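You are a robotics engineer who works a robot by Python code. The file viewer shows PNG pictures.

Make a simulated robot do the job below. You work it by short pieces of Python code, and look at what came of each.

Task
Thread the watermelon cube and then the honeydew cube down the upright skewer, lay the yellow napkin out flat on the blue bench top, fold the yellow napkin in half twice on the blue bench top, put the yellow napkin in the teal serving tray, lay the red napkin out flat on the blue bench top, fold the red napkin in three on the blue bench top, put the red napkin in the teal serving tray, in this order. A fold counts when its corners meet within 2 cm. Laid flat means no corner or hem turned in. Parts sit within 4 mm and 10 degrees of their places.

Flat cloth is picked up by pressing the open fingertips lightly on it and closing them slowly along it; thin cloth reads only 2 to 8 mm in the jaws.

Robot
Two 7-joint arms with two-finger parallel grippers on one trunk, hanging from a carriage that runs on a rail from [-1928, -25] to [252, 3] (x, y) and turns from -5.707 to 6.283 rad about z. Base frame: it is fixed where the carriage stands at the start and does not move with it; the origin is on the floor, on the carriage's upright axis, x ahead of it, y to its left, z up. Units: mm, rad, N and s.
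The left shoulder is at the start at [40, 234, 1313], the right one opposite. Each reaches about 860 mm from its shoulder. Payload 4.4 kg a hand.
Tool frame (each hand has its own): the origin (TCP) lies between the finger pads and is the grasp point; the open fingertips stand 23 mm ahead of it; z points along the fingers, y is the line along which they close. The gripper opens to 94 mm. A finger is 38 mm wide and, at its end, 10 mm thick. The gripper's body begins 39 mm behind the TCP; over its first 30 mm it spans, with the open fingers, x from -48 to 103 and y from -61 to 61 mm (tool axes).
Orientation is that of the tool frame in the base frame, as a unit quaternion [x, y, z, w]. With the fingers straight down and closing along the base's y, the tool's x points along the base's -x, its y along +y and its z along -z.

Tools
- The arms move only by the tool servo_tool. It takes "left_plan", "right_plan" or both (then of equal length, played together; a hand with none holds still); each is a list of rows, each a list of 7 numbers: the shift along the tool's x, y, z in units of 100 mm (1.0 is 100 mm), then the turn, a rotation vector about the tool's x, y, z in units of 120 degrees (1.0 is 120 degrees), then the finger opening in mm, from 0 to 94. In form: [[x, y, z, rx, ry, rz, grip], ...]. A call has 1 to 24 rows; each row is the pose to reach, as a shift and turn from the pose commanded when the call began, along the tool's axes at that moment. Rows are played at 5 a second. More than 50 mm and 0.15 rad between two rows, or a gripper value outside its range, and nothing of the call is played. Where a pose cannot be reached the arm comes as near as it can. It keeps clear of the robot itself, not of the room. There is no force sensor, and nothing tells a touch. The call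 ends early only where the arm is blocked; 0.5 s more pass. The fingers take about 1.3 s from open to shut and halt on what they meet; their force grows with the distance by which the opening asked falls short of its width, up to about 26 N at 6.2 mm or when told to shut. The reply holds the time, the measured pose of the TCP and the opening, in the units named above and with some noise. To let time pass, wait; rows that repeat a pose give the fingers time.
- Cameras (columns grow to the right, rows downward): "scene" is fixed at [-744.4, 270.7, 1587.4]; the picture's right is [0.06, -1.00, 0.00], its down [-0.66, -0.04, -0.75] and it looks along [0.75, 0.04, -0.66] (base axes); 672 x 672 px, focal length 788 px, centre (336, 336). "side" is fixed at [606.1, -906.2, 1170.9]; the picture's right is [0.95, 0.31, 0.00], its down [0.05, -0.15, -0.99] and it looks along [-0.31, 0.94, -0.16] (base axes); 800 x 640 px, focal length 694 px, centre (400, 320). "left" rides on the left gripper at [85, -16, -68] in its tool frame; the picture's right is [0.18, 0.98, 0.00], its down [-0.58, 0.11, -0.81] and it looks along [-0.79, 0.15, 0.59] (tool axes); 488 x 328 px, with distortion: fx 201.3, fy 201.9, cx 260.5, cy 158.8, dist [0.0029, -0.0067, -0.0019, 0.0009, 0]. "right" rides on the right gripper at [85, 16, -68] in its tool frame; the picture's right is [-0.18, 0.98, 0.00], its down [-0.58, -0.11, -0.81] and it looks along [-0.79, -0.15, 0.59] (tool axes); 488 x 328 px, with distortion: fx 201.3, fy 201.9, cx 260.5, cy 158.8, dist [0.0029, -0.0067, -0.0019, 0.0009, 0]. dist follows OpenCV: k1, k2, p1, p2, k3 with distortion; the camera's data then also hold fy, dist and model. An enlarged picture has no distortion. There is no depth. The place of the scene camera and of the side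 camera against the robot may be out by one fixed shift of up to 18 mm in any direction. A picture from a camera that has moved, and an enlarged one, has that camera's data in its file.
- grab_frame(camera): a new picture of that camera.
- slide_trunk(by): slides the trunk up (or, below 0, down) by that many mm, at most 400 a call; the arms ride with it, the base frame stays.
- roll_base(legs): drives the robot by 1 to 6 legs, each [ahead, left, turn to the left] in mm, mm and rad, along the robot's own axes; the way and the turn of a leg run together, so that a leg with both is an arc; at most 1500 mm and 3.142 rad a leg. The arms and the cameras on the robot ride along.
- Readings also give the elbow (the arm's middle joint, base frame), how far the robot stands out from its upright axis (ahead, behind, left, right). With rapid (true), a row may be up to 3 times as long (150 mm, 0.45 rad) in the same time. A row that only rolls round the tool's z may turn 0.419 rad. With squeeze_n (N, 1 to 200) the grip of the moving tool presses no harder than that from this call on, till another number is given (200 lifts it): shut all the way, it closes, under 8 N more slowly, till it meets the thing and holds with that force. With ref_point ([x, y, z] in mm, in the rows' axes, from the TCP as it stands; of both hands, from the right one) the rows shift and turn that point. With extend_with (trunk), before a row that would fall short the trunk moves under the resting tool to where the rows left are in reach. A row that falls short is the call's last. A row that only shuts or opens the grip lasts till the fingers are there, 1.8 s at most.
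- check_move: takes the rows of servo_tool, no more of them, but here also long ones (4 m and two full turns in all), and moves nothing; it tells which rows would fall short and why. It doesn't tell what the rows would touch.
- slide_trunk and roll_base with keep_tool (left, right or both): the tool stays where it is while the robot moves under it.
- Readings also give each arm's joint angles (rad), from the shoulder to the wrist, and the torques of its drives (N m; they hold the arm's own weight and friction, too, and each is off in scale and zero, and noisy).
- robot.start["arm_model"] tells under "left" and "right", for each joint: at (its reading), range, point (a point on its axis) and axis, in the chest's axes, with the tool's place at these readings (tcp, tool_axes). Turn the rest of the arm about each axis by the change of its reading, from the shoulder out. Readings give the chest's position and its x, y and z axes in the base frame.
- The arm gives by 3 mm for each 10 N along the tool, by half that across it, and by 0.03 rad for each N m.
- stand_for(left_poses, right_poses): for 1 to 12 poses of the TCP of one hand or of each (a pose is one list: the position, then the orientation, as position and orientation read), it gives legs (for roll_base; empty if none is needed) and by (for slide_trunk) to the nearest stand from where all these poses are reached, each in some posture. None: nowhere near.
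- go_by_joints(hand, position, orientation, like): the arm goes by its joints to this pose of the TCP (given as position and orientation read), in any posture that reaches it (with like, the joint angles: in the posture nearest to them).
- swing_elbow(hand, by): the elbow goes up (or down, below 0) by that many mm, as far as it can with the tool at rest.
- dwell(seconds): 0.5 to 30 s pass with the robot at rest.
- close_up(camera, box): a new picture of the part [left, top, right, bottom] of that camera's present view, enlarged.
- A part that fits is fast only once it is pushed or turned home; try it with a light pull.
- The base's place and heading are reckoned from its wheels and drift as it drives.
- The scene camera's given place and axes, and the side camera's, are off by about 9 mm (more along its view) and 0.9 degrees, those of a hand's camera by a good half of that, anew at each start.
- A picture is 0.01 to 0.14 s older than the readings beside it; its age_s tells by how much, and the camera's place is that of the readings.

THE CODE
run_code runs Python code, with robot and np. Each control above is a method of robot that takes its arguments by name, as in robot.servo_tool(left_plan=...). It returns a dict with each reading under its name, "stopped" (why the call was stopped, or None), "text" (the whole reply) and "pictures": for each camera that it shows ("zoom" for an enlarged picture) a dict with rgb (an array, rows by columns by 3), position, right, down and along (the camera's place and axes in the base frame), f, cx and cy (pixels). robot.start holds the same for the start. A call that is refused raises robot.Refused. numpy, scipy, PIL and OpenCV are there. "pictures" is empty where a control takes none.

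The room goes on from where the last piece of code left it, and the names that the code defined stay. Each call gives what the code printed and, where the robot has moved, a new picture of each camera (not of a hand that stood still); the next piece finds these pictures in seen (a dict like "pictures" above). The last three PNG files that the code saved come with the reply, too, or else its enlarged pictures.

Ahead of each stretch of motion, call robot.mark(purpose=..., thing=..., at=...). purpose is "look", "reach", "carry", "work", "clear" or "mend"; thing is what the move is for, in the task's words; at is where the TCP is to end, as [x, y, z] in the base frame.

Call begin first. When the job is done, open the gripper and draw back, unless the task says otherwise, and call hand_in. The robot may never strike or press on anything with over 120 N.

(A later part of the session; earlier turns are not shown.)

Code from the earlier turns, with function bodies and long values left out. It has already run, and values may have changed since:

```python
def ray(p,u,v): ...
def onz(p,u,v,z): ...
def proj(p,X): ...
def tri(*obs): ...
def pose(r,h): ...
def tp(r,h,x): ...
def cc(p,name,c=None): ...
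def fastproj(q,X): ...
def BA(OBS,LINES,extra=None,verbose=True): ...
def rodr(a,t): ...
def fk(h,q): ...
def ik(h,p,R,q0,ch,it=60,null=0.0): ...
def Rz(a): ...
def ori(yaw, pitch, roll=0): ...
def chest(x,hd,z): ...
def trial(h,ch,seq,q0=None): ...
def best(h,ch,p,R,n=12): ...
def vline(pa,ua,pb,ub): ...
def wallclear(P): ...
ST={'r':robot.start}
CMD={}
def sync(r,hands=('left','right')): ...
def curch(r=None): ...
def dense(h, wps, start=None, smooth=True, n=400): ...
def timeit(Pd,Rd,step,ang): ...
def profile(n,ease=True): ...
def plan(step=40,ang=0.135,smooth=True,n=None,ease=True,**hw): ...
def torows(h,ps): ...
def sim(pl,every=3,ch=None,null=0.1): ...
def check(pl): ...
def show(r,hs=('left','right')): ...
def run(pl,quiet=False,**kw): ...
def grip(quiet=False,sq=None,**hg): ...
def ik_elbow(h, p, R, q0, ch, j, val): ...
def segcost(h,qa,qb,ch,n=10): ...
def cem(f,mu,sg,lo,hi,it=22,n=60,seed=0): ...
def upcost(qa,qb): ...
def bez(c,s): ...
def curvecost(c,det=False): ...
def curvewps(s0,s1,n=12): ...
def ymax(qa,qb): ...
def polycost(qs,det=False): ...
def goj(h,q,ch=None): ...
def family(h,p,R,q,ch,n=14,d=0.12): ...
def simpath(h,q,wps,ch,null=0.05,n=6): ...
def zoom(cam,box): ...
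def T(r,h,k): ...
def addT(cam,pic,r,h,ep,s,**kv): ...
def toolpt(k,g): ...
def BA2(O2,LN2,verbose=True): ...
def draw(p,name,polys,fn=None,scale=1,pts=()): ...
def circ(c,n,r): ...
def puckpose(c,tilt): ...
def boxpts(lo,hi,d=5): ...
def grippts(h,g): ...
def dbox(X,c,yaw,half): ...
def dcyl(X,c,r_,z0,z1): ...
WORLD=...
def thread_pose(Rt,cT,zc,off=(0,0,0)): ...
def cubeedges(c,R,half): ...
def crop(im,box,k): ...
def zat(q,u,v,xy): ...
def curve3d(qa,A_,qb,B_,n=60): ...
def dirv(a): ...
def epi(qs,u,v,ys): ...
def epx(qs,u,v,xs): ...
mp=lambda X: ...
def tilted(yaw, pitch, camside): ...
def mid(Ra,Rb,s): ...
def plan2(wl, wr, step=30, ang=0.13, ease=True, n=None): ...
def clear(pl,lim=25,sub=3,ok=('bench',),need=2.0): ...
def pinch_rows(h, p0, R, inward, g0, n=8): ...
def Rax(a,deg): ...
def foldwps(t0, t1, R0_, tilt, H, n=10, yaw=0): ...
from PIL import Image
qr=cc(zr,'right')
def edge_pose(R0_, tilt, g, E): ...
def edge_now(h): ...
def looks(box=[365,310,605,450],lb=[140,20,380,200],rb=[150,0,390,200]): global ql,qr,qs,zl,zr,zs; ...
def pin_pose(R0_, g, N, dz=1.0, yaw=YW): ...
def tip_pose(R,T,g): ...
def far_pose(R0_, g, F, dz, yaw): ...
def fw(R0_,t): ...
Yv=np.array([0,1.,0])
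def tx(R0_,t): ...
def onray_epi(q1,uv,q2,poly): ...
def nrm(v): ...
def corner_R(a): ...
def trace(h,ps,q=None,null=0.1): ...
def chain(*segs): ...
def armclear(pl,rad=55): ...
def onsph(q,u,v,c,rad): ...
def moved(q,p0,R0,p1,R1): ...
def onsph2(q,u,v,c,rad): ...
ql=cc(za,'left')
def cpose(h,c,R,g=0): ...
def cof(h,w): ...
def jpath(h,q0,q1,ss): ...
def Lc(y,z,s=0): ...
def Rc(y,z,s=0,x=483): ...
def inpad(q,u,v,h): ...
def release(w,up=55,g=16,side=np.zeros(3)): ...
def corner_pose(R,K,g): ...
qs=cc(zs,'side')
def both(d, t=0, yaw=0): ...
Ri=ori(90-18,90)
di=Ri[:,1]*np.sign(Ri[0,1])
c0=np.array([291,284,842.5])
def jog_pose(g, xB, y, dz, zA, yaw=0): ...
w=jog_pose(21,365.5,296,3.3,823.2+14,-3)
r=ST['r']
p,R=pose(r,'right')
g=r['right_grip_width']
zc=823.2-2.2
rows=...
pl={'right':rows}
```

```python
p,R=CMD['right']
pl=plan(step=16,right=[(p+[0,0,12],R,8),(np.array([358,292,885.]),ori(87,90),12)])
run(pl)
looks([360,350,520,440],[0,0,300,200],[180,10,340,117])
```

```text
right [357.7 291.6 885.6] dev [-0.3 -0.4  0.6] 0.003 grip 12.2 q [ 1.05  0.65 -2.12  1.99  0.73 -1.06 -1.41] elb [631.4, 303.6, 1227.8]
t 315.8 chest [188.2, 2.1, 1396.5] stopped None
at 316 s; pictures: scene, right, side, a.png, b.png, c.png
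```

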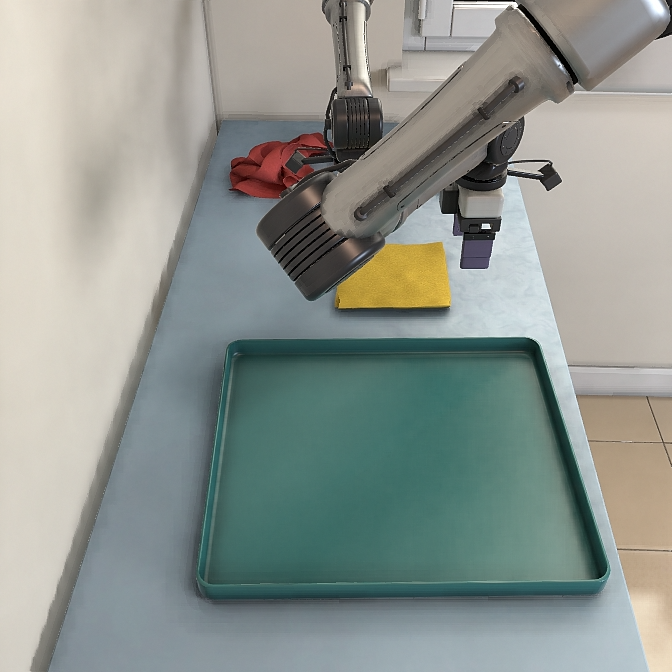

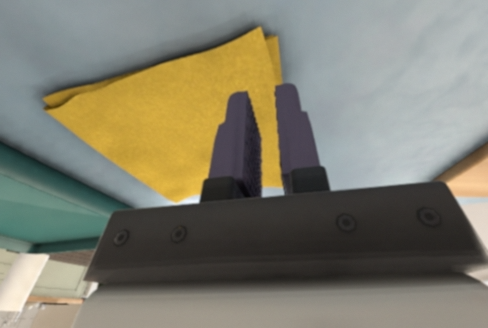

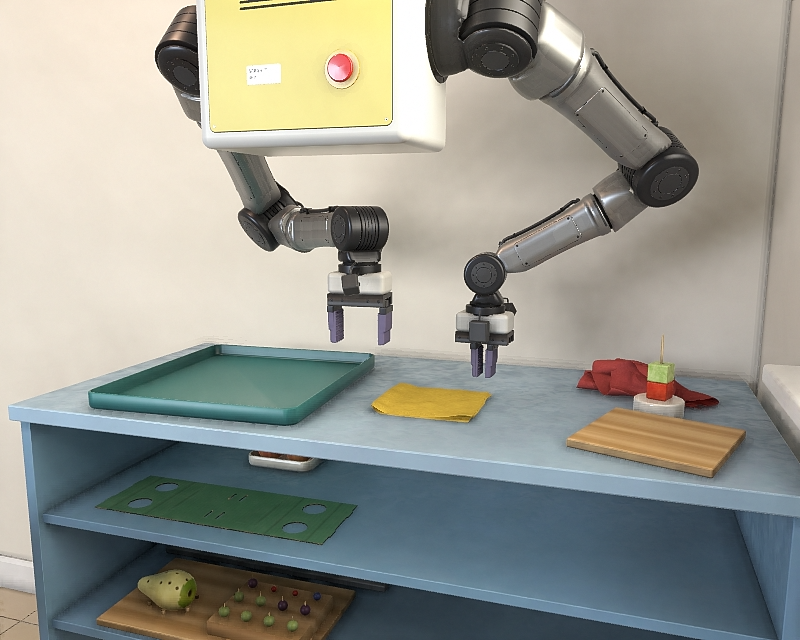

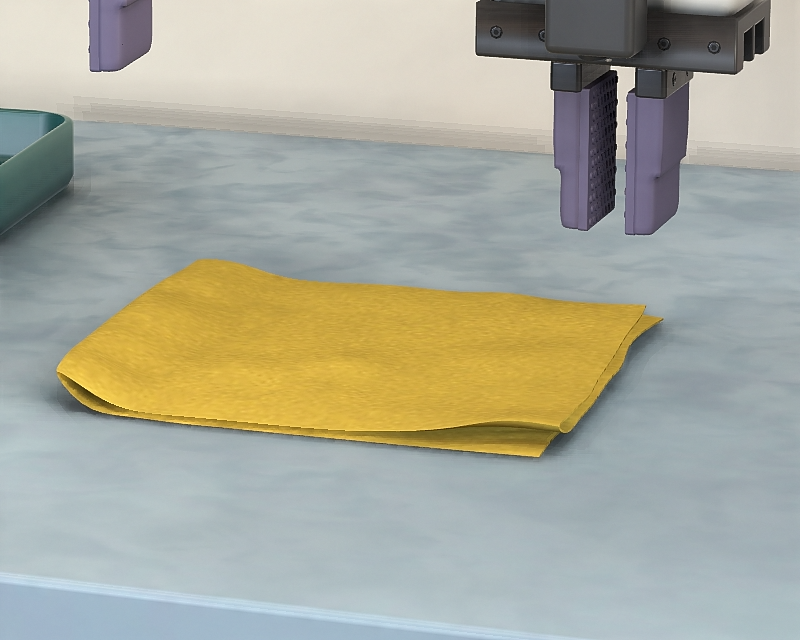

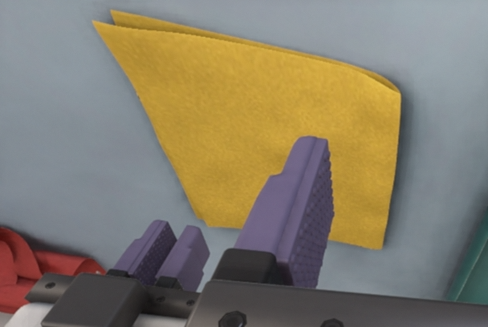

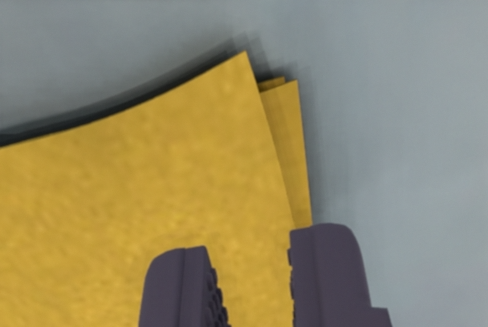

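```python
print('Q1',tri((qs,645,306),(qr,246,51)),'Q2',tri((qs,663,320),(qr,298,81)))
print('Q3',onz(qr,284,77,821.2))
print('near top',tri((qs,567,431),(ql,93,22)),'near bottom',tri((qs,540,457),(ql,110,11)))
print('centre',tri((qs,56,371),(ql,401,94)),'far fold',tri((qs,200,260),(ql,383,248)))
z4=zoom('scene',[330,215,460,345]);Image.fromarray(z4['rgb']).save('/tmp/a.png');q4=cc(z4,'scene')
z5=zoom('right',[20,60,140,160]);Image.fromarray(z5['rgb']).save('/tmp/b.png');q5=cc(z5,'right')
z6=zoom('side',[360,375,420,423]);Image.fromarray(z6['rgb']).save('/tmp/c.png');q6=cc(z6,'side')
```

```text
Q1 (array([363.1, 321. , 823.7]), array([0., 0.])) Q2 (array([371.6, 312.4, 821.4]), array([0., 0.]))
Q3 [369.1 313.8 821.2]
near top (array([374.2, 144.7, 828.7]), array([0.5, 0.5])) near bottom (array([367. , 139.8, 821.1]), array([1.1, 1.1]))
centre (array([199.9, 141. , 832.6]), array([1.1, 1.1])) far fold (array([191.3, 310.8, 828.6]), array([0.9, 0.9]))
at 316 s; pictures: a.png, b.png, c.png
```

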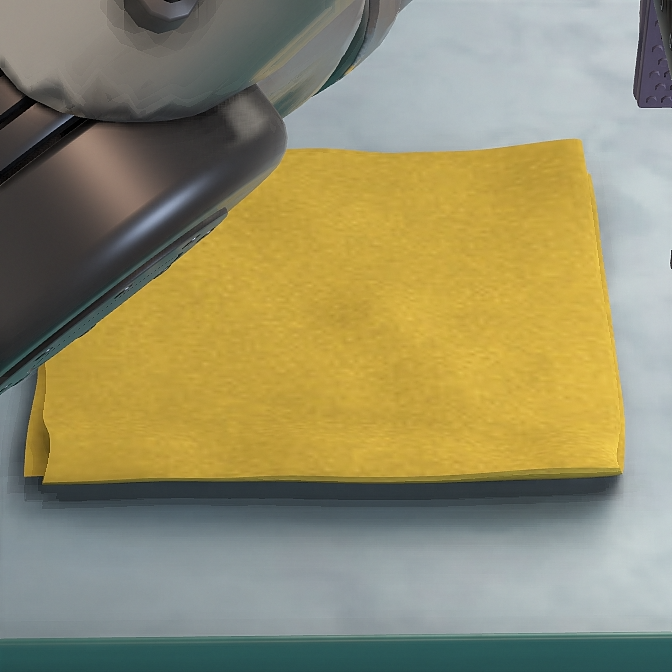

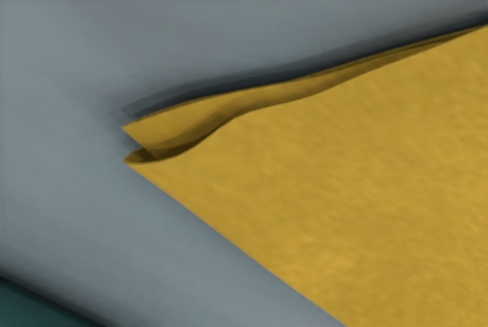

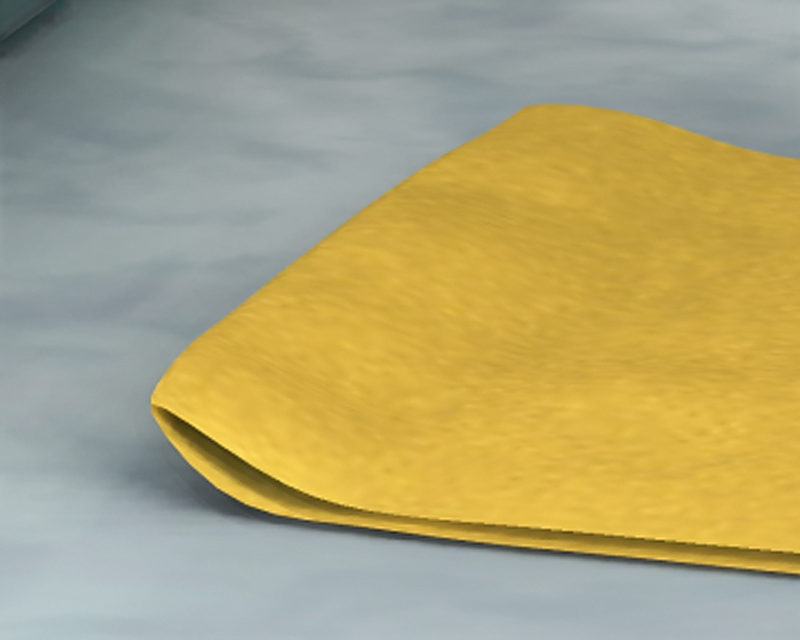

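```python
print('inner',tri((q4,25,477),(q5,122,127)),'outer',tri((q4,43,485),(q5,124,161)))
print('centre',tri((q4,623,473),(q6,152,405),(ql,401,94)))
z4=zoom('scene',[330,285,390,325]);Image.fromarray(z4['rgb']).save('/tmp/a.png');q4=cc(z4,'scene')
z5=zoom('right',[30,80,90,125]);Image.fromarray(z5['rgb']).save('/tmp/b.png');q5=cc(z5,'right')
z6=zoom('left',[200,30,290,90]);Image.fromarray(z6['rgb']).save('/tmp/c.png');q6=cc(z6,'left')
```

```text
inner (array([193.1, 316.3, 826.7]), array([0.2, 0.2])) outer (array([186.7, 310.3, 829.2]), array([0.5, 0.5]))
centre (array([199.5, 141.6, 831.2]), array([1.3, 0.8, 1.5]))
at 316 s; pictures: a.png, b.png, c.png
```

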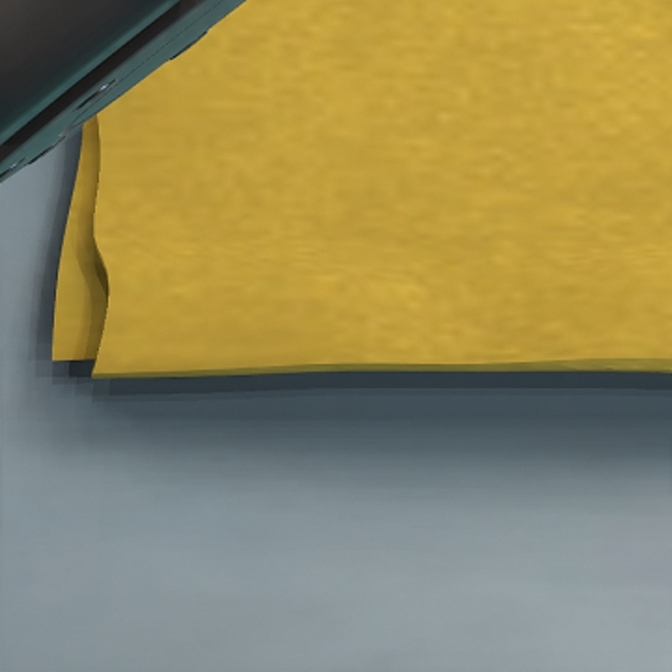

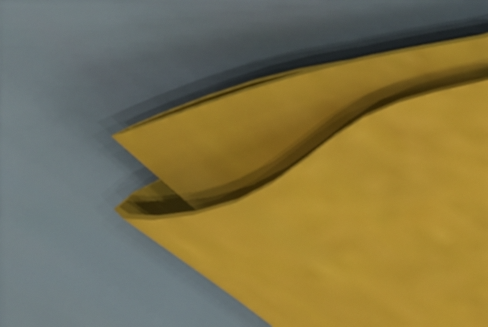

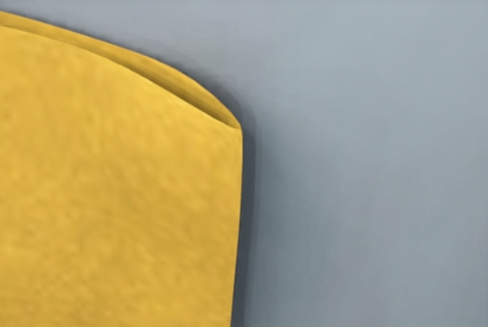

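```python
def scoop(h,Fx,Fy,g,t=40,yaw=4.3,gap=0.0,zb=819.):
    # F: tip edge of the lower pad; the fingers point to +x, leaning t from upright
    R=Rz(yaw)@Rax(Yv,-t)@ori(-90 if h=='left' else 90,90);e=R[:,1]*np.sign(R[0,1])
    F=np.array([Fx,Fy,zb+gap+10*np.sin(np.radians(t))])
    return F+e*g/2-23*R[:,2],R,g
EL,ER=(198.6,154.),(188.,294.)
gl,gr=-2.0,-1.0
wl=scoop('left',EL[0]-7,EL[1]-.5,24,gap=gl);wr=scoop('right',ER[0]-7,ER[1]-.5,24,gap=gr)
pl=plan(step=32,left=[(wl[0]+[0,-6,55],Rz(4.3)@Rax(Yv,-30)@ori(-90,90),30),(wl[0]+[0,0,12],wl[1],24),wl],
        right=[(wr[0]+[80,0,48],Rz(2)@Rax(Yv,-18)@ori(90,90),24),(wr[0]+[8,0,32],wr[1],24),(wr[0]+[0,0,10],wr[1],24),wr])
clear(pl);armclear(pl);check(pl)
```

```text
left clearances {'bench': (-2.0, 9), 'tray': (10.8, 9)}
right clearances {'bench': (-1.0, 9), 'tray': (11.5, 9)}
left margin 0.26 err 0.0 dq 0.18 end [ 0.46  0.56 -1.86  1.92  0.04 -0.61  1.99] forearm {}
right margin 0.2 err 0.0 dq 0.16 end [ 0.87 -0.14 -2.1   1.27  1.01 -1.76 -1.47] forearm {}
every row is in reach
at 316 s; pictures: scene, side
```

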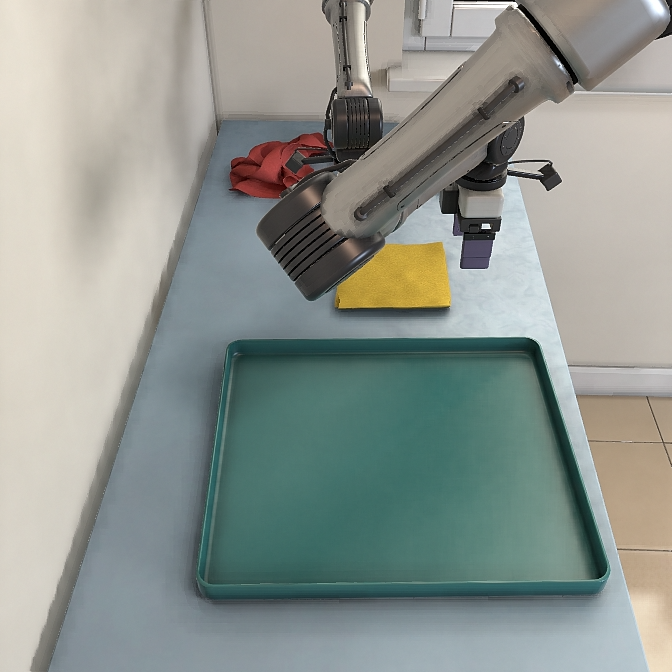

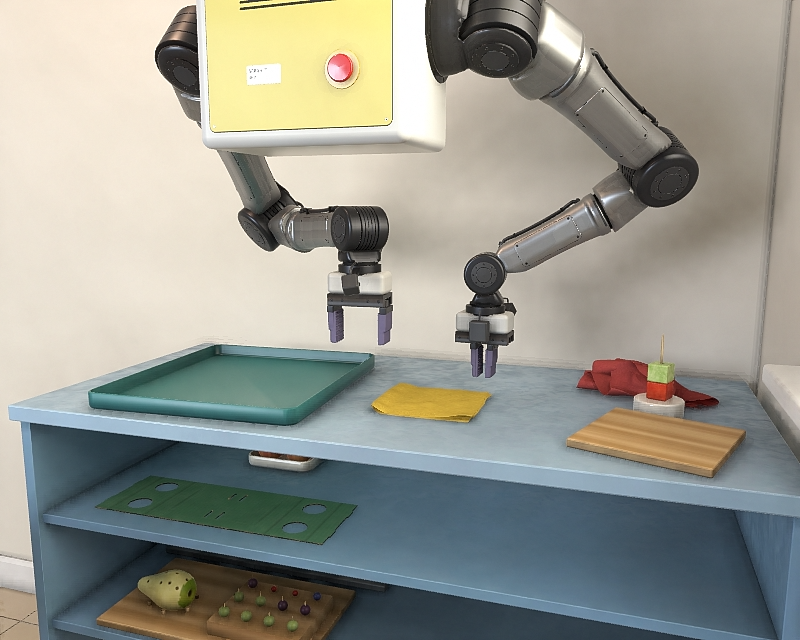

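```python
T=np.array([(84,464,850),(111,31,850),(-274,5,850),(-304,436,850),(84,464,850)],float)
z=zoom('scene',[180,300,630,620]);draw(z,'scene',[T],'/tmp/a.png')
z=zoom('side',[70,320,400,440]);draw(z,'side',[T],'/tmp/b.png')
print([round(float(WORLD['tray'](np.array([[x,250,850.]])).min()),1) for x in (90,95,100,105,110)])
```

```text
[1.4, -1.0, 0.5, 5.5, 10.5]
at 316 s; pictures: a.png, b.png
```

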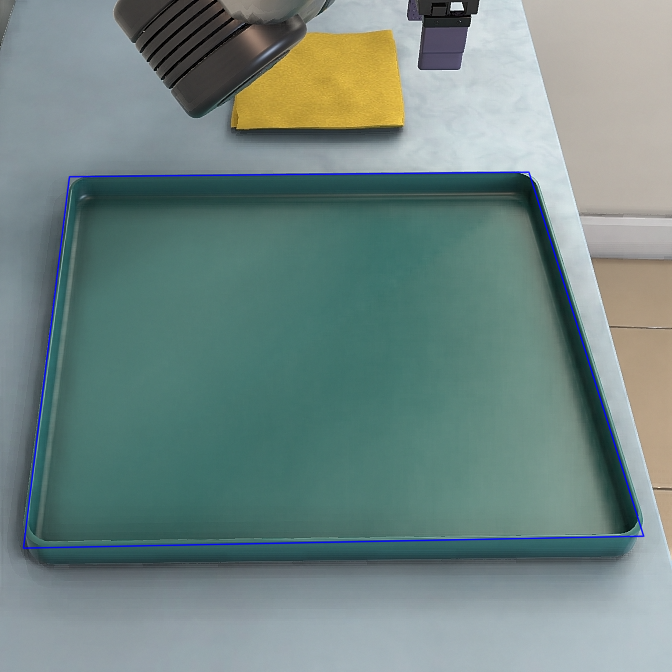

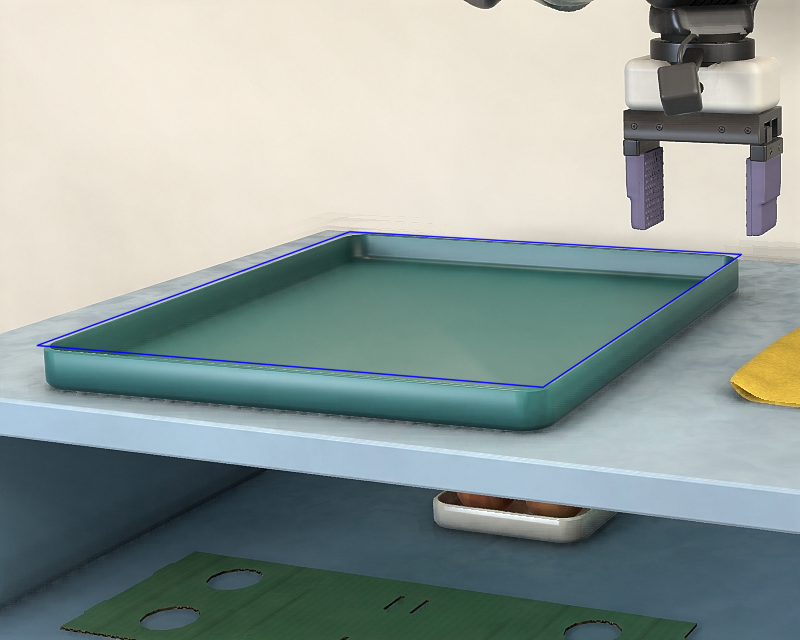

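```python
robot.mark(purpose='reach',thing='yellow napkin',at=list(map(float,scoop('left',EL[0]+16,EL[1]+1,24)[0])))
ex={'left':[scoop('left',EL[0]+d,EL[1]+d*.075,24,gap=gl) for d in (-3,4,11,16)],'right':[scoop('right',ER[0]+d,ER[1]+d*.075,24,gap=gr) for d in (-3,4,11,16)]}
pl2={h:pl[h]+ex[h] for h in pl}
run(pl2)
looks([335,350,495,450],[180,20,340,127],[180,20,340,127])
```

```text
left [202.2 155.1 852.4] dev [-6.8  0.3  3.6] 0.018 grip 24.2 q [ 0.65  0.44 -2.08  1.91 -0.07 -0.67  2.31] elb [-178.1, 245.2, 1108.4]
right [191.9 295.2 851.7] dev [-6.5  0.4  1.9] 0.012 grip 23.6 q [ 0.93 -0.11 -2.17  1.34  1.07 -1.7  -1.42] elb [358.5, 325.6, 1165.1]
t 318.8 chest [186.2, 2.7, 1396.9] stopped None
at 319 s; pictures: scene, right, left, side, a.png, b.png, c.png
```

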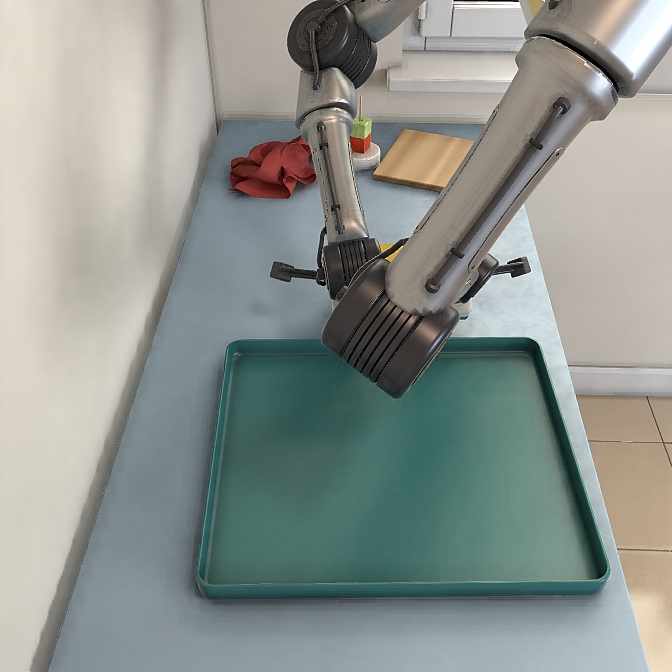

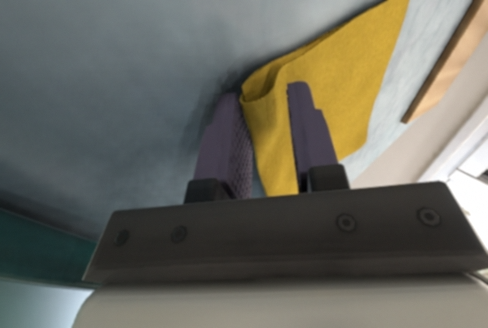

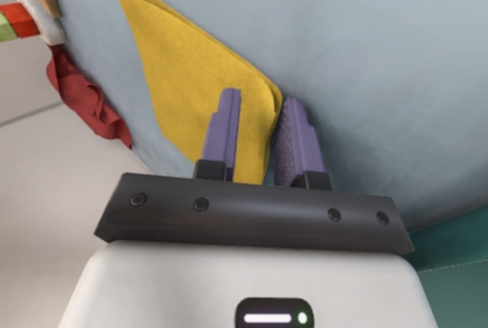

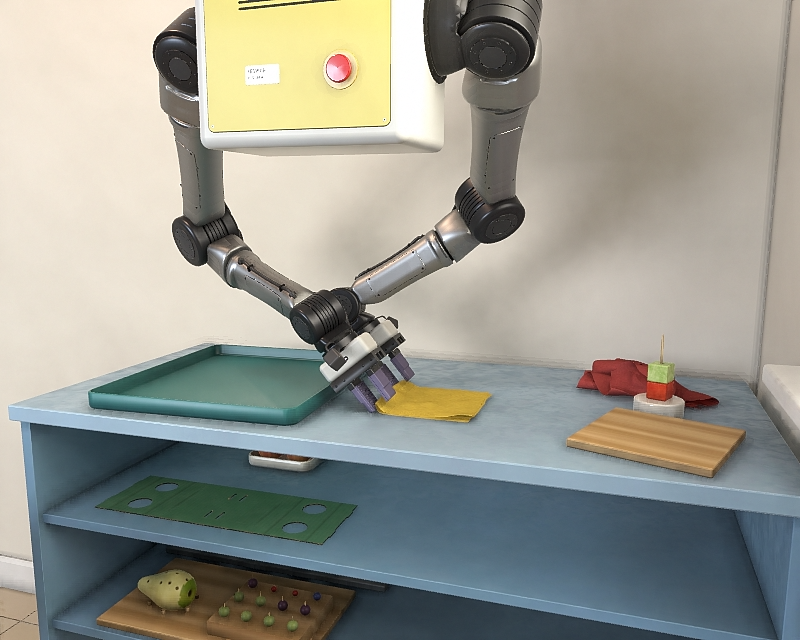

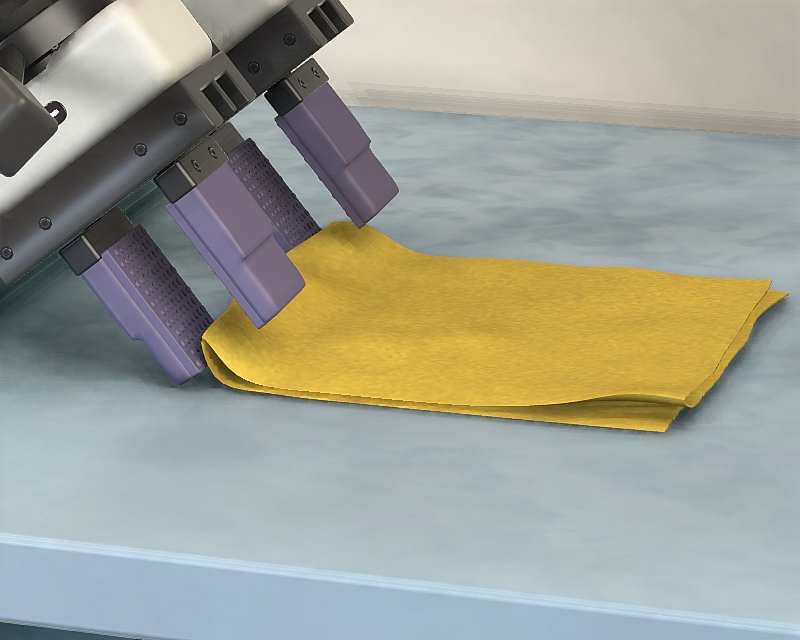

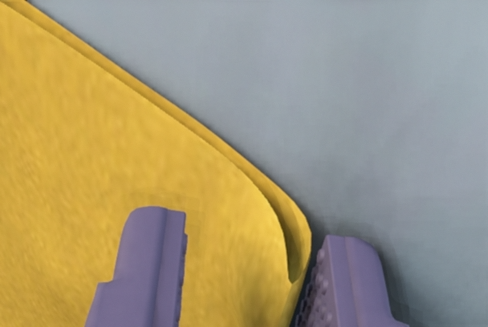

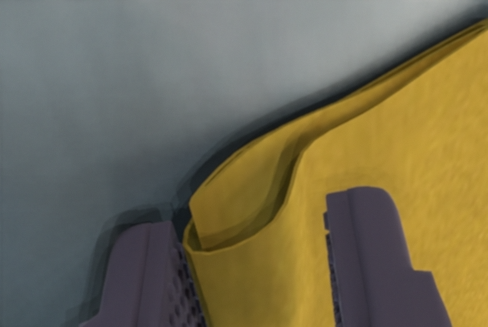

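```python
gl,gr=2.0,1.5
run({'left':[scoop('left',EL[0]+d,EL[1]+d*.075,24,gap=g_) for d,g_ in ((14,0.5),(15,gl),(17,gl))],
     'right':[scoop('right',ER[0]+d,ER[1]+d*.075,24,gap=g_) for d,g_ in ((14,0.5),(17,gr),(20,gr))]})
looks([345,365,445,435],[210,40,330,127],[200,40,320,127])
```

```text
left [210.8 155.4 853.1] dev [0.8 0.5 0.3] 0.007 grip 24.1 q [ 0.65  0.44 -2.08  1.91 -0.08 -0.66  2.31] elb [-175.1, 244.1, 1109.6]
right [201.9 295.5 852.2] dev [-0.5  0.4 -0.1] 0.004 grip 23.6 q [ 0.94 -0.1  -2.18  1.35  1.07 -1.7  -1.42] elb [364.5, 328.9, 1162.7]
t 319.9 chest [189.0, 2.7, 1396.0] stopped None
at 320 s; pictures: scene, right, left, side, a.png, b.png, c.png
```

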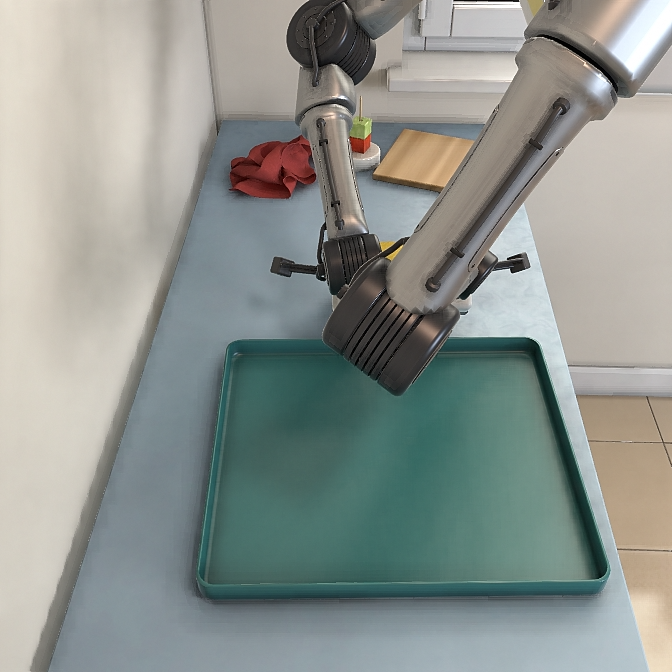

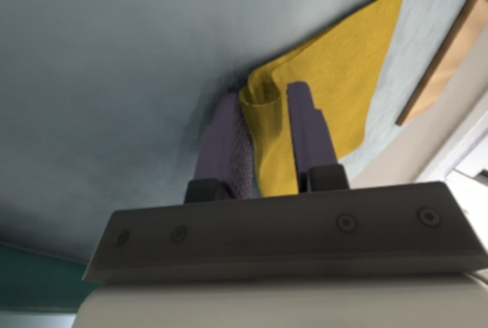

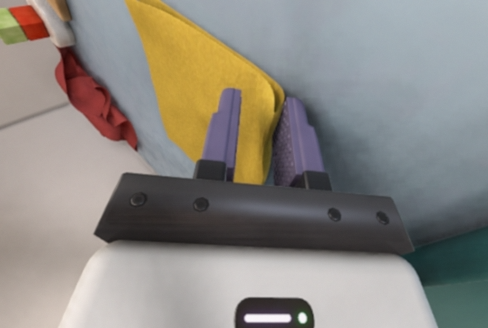

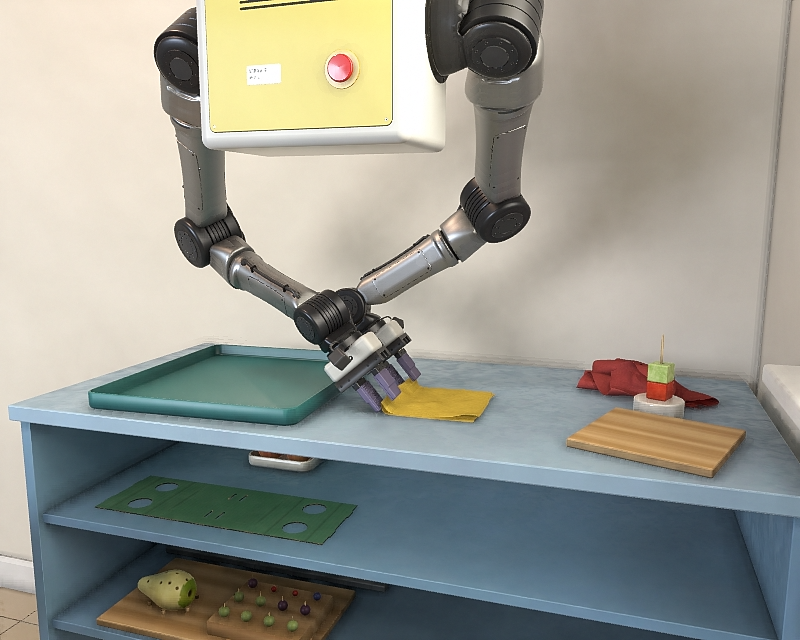

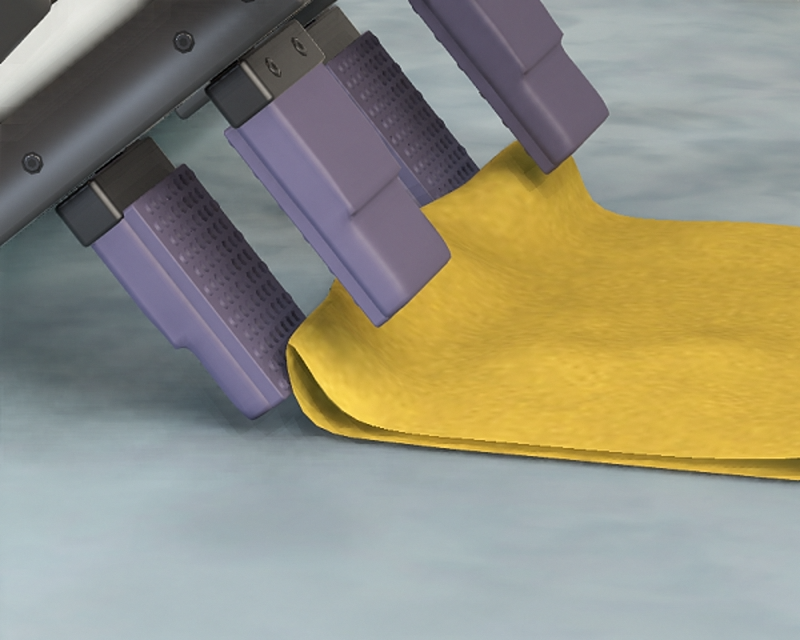

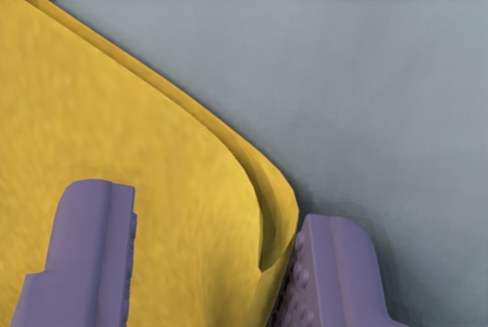

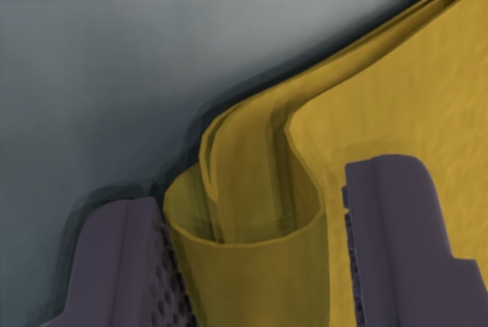

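```python
FL=(EL[0]+17,EL[1]+1.3);FR=(ER[0]+20,ER[1]+1.5)
L=[scoop('left',*FL,g,gap=2.0) for g in (24,24,24,19,14,9,4.5,0,0)]
Rr_=[scoop('right',*FR,g,gap=z_) for g,z_ in ((24,5),(24,9),(24,10.5),(19,10.5),(14,10.5),(9,10.5),(4.5,10.5),(0,10.5),(0,10.5))]
# with the cloth between them the pads stop 4.4 apart
for A_,h,F_,z_ in((L,'left',FL,2.0),(Rr_,'right',FR,10.5)):
    for i in(-2,-1): A_[i]=(scoop(h,*F_,4.4,gap=z_)[0],A_[i][1],0)
pl={'left':L,'right':Rr_};clear(pl)
run(pl)
looks([345,365,445,435],[210,40,330,127],[200,40,320,127])
```

```text
left clearances {'bench': (2.0, 7), 'tray': (20.7, 8)}
right clearances {'bench': (2.8, 1)}
left [204.3 154.7 848.8] dev [1.8 0.4 2.3] 0.004 grip 2.9 q [ 0.63  0.45 -2.07  1.9  -0.09 -0.64  2.3 ] elb [-184.7, 238.8, 1108.6]
right [194.5 295.7 855.6] dev [-0.4  1.2  0.6] 0.001 grip 3.3 q [ 0.94 -0.11 -2.17  1.34  1.08 -1.71 -1.42] elb [357.7, 326.3, 1164.9]
t 322.6 chest [189.0, 2.7, 1396.0] stopped None
at 323 s; pictures: scene, right, left, side, a.png, b.png, c.png
```

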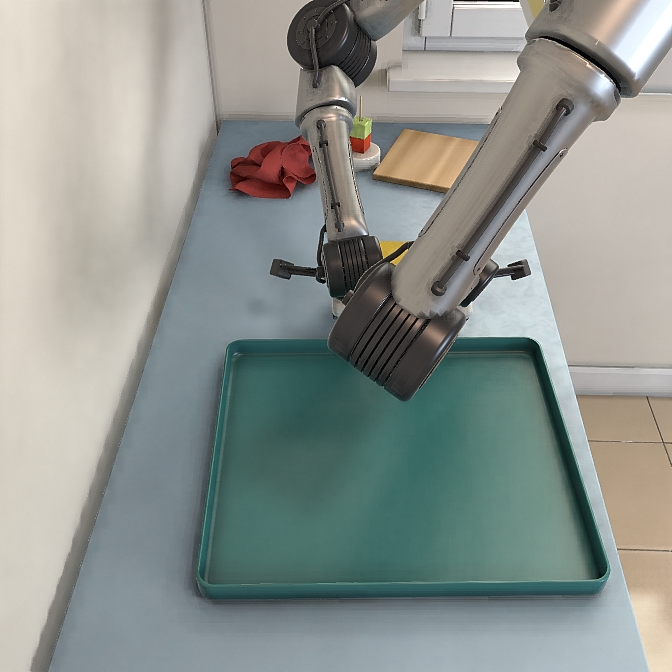

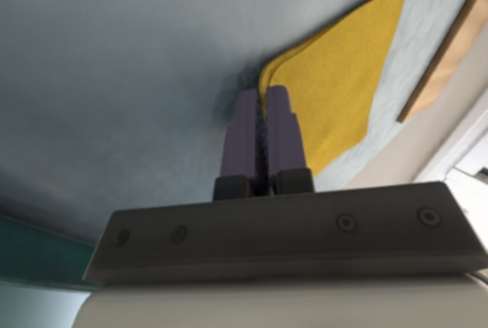

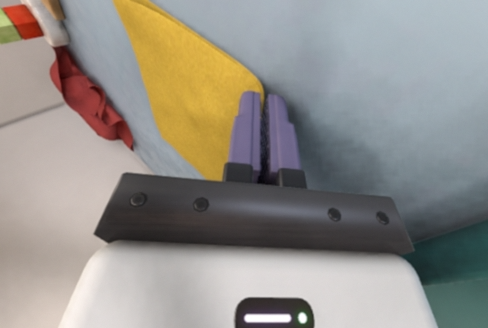

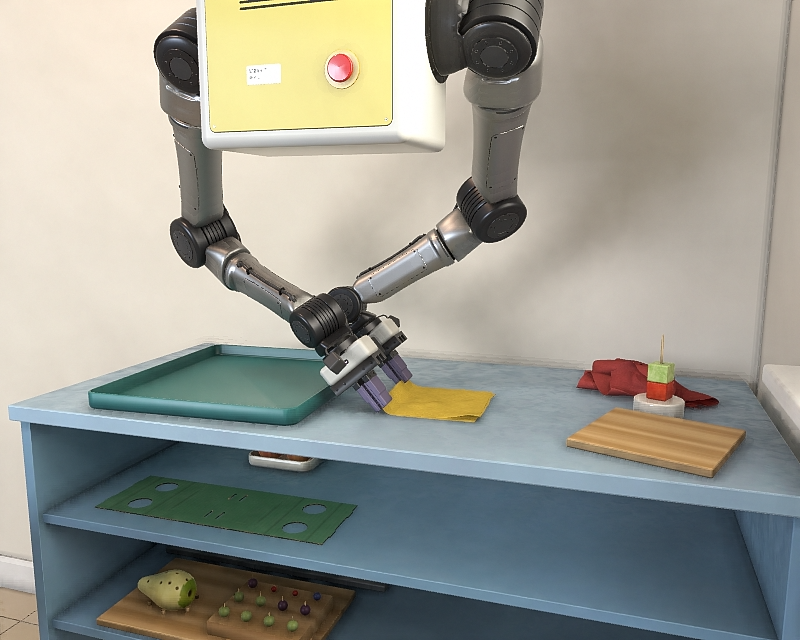

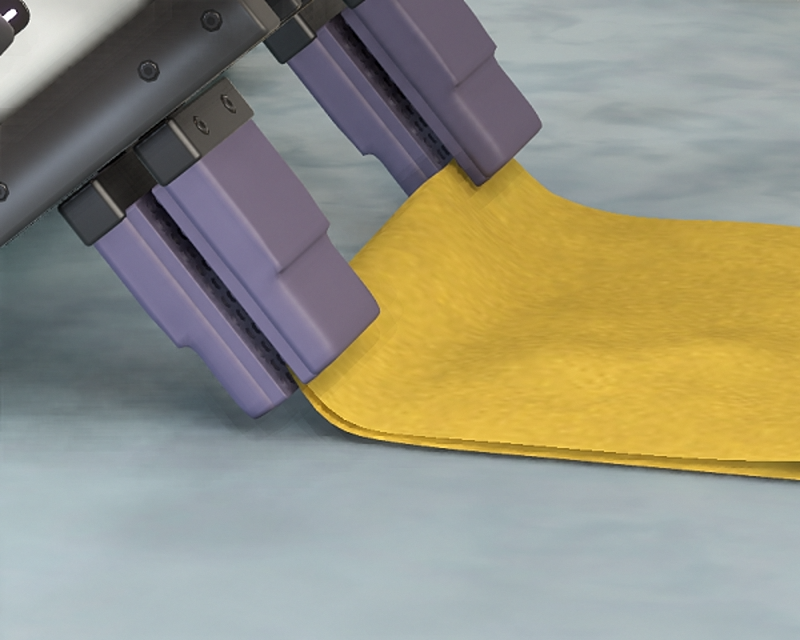

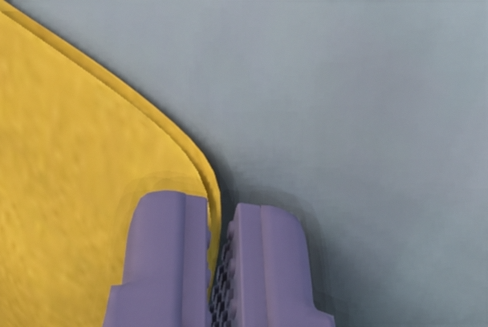

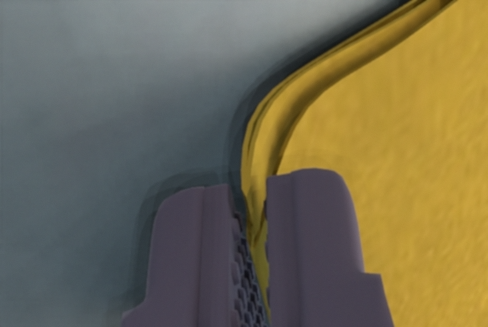

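```python
G0={h:CMD[h] for h in CMD};O0=CMD['left'][0]+23*CMD['left'][1][:,2];axy=Rz(4.3)@Yv;print(O0)
def pair(x,y,z,t,yaw=0):
    # both hands as one body; (x,y,z): the left fingertips; t: lean of the fingers to +x
    T=Rz(yaw)@Rax(axy,-(t-40));o=np.array([x,y,z],float)
    return [(o+T@(G0[h][0]-O0),T@G0[h][1],0) for h in('left','right')]
def pplan(W,step=30,**k): return plan2([w[0] for w in W],[w[1] for w in W],step=step,**k)
lift=pplan([pair(240,156,890,32),pair(290,158,975,18),pair(325,160,1040,8)],step=28)
clear(lift);armclear(lift)
sh=355
tot=chain(lambda:lift,lambda:pplan([pair(-50+sh,160,1003,10),pair(-125+sh,156,975,17),pair(-185+sh,152,925,27),pair(-250+sh,148,842,36)],step=30))
armclear(tot);check(tot)
```

```text
[217.3 155.4 828.8]
left clearances {'bench': (7.2, 1)}
right clearances {'bench': (15.6, 1)}
left margin 0.21 err 0.0 dq 0.14 end [ 0.79 -0.09 -1.7   2.11  0.78 -1.8   2.19] forearm {}
right margin 0.17 err 0.0 dq 0.14 end [ 1.35  0.58 -1.95  2.34  1.11 -1.49 -1.37] forearm {}
left margin 0.19 err 0.0 dq 0.14 end [ 0.42  0.81 -1.81  2.06  0.1  -0.58  1.84] forearm {}
right margin 0.06 err 0.0 dq 0.15 end [ 0.86 -0.34 -2.08  1.07  1.07 -1.73 -1.51] forearm {}
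every row is in reach
at 323 s; pictures: scene, side
```

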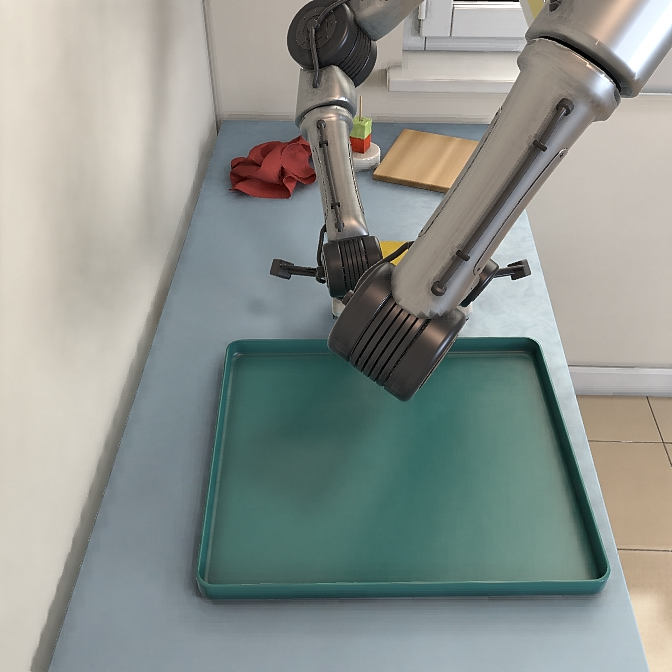

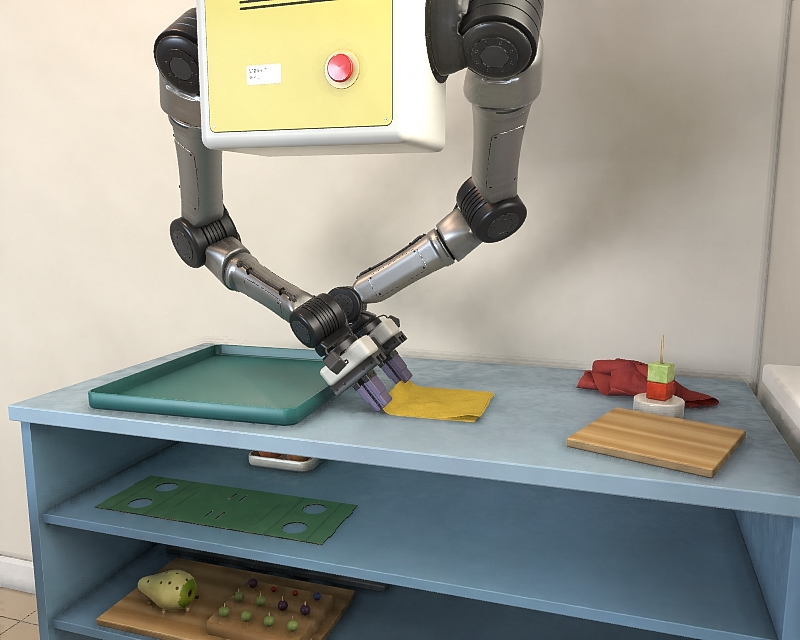

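```python
robot.mark(purpose='carry',thing='yellow napkin',at=[-262,148,860])
l1=pplan([pair(238,156,880,34),pair(275,158,945,24)],step=26)
run(l1)
looks([345,300,525,440],[160,0,400,160],[160,0,400,160])
```

```text
left [264.8 157.2 968.7] dev [-0.9 -0.1  2.7] 0.006 grip 3.0 q [ 0.86  0.17 -2.03  2.16  0.41 -1.23  2.29] elb [-79.6, 320.5, 1145.8]
right [259.8 299.2 975. ] dev [-0.5  1.5  1.6] 0.003 grip 3.3 q [ 1.18  0.23 -2.05  1.98  1.08 -1.65 -1.3 ] elb [486.7, 376.1, 1240.4]
t 324.5 chest [189.0, 2.6, 1395.7] stopped None
at 325 s; pictures: scene, right, left, side, a.png, b.png, c.png
```

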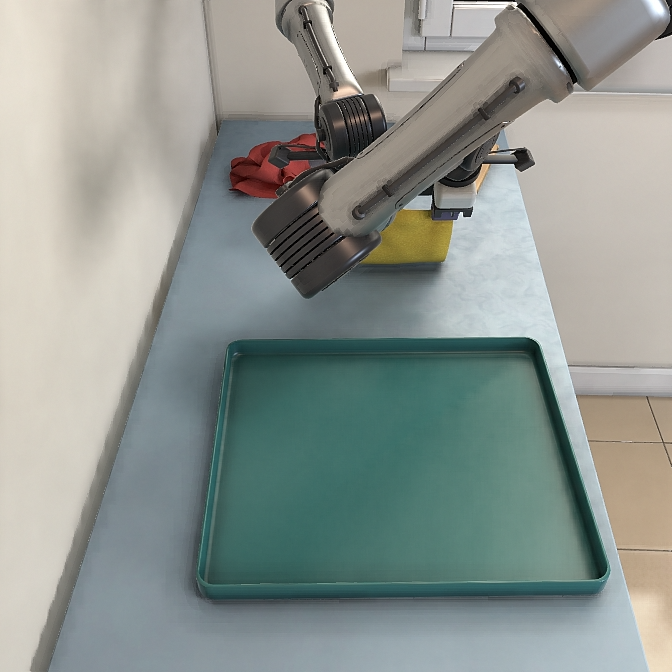

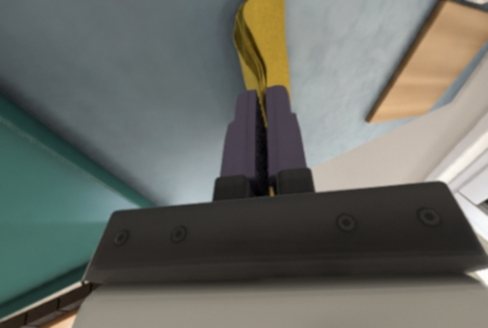

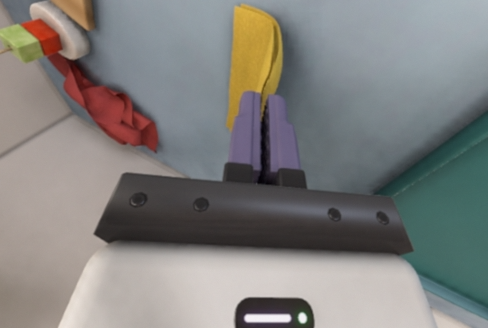

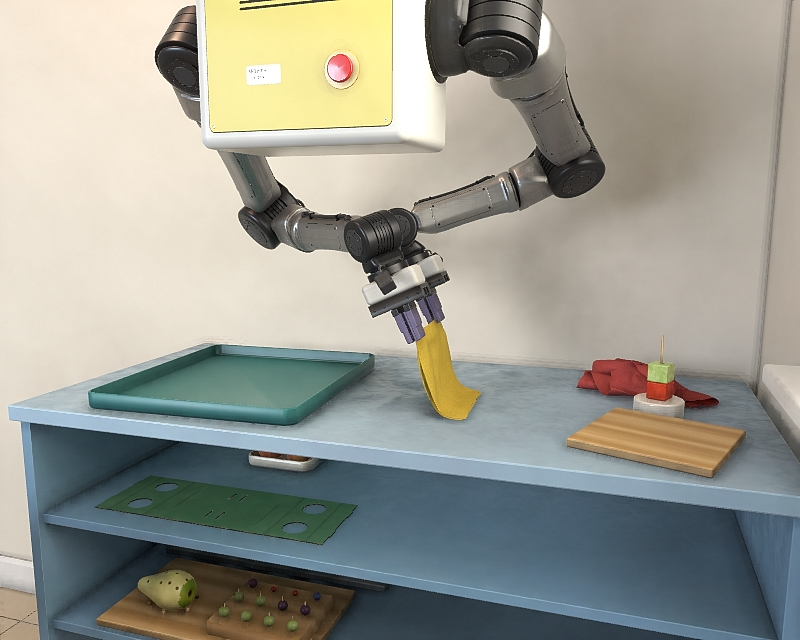

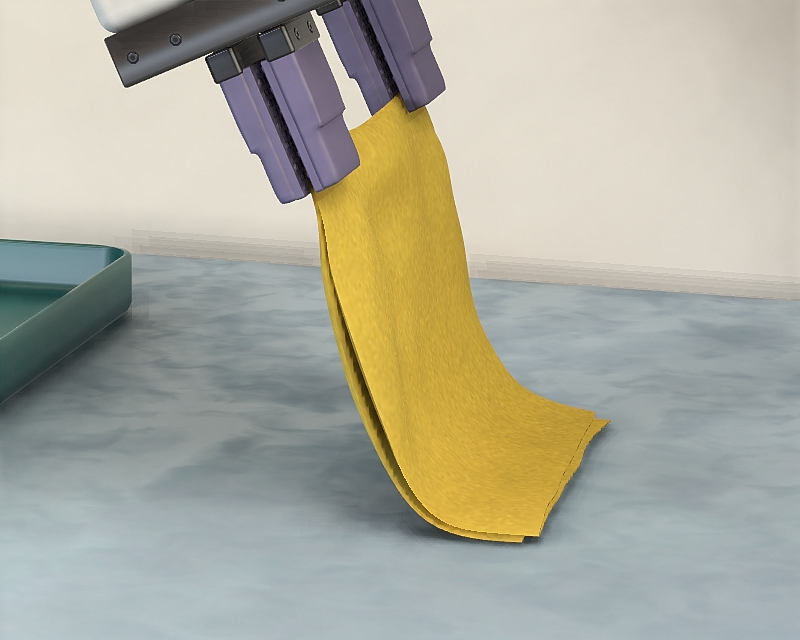

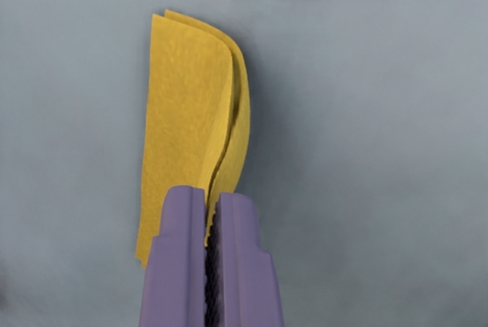

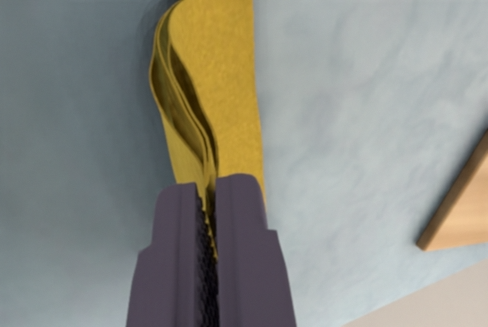

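```python
l2=pplan([pair(320,160,1005,14),pair(360,161,1038,8)],step=26)
clear(l2);run(l2)
before={h:pose(ST['r'],h)[0] for h in CMD}
r=robot.roll_base(legs=[[-5,395,0]]);print(r['text']);sync(r)
for h in CMD: print(h,CMD[h][0]-before[h])
for cam in ['scene','side']:
    p=robot.grab_frame(camera=cam)['pictures'][cam]
    P=[pose(r,h)[0]+pose(r,h)[1]@np.array([a,b,23]) for h in CMD for a in(-19,19) for b in (0,)]
    if cam=='side': zs=zoom('side',[140,210,380,440]);qs=cc(zs,'side');draw(zs,'side',[],'/tmp/a.png',pts=P)
    else: z=zoom('scene',[300,200,560,500]);draw(z,'scene',[],'/tmp/b.png',pts=P)
```

```text
left clearances {}
right clearances {}
left [ 358.9  161.9 1063.5] dev [2.1 1.1 2.7] 0.004 grip 3.0 q [ 0.98 -0.21 -1.8   1.99  0.91 -1.62  2.3 ] elb [66.0, 336.9, 1189.4]
right [ 353.3  301.1 1068.4] dev [ 0.  -0.2  2. ] 0.006 grip 3.2 q [ 1.36  0.69 -1.98  2.37  1.07 -1.47 -1.45] elb [641.6, 336.0, 1318.5]
t 329.8 chest [189.0, 2.7, 1396.2] stopped None
time_s: 332.6
left_position: [-33.7, 157.6, 1063.0]
left_orientation: [0.733, -0.676, 0.048, -0.053]
left_grip_width: 3.0
left_joint angles: [0.976, -0.206, -1.801, 1.991, 0.906, -1.618, 2.299]
left_joint torques: [9.64, -6.0, 9.27, 6.66, -0.1, 0.22, 0.05]
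left_elbow: [-331.7, 331.3, 1188.2]
right_position: [-40.2, 298.9, 1068.0]
right_orientation: [0.674, 0.735, 0.052, 0.049]
right_grip_width: 3.2
right_joint angles: [1.358, 0.688, -1.976, 2.374, 1.072, -1.475, -1.45]
right_joint torques: [15.21, 0.57, 6.4, 3.52, -0.07, -0.21, -0.03]
right_elbow: [246.4, 335.1, 1317.1]
trunk travel left (down, up): [-534.0, 236.0]
robot x, y, heading: [-204.5, -1.3, 1.567]
stands out: [419.0, 94.0, 302.0, 526.0]
chest position: [-202.9, -2.7, 1398.0]
chest axes: [[0.0051, 1.0, -0.0001], [-1.0, 0.0051, 0.0], [0.0, 0.0001, 1.0]]
left [-392.6   -4.3   -0.5]
right [-393.5   -2.2   -0.4]
at 333 s; pictures: scene, right, left, side, b.png, a.png
```

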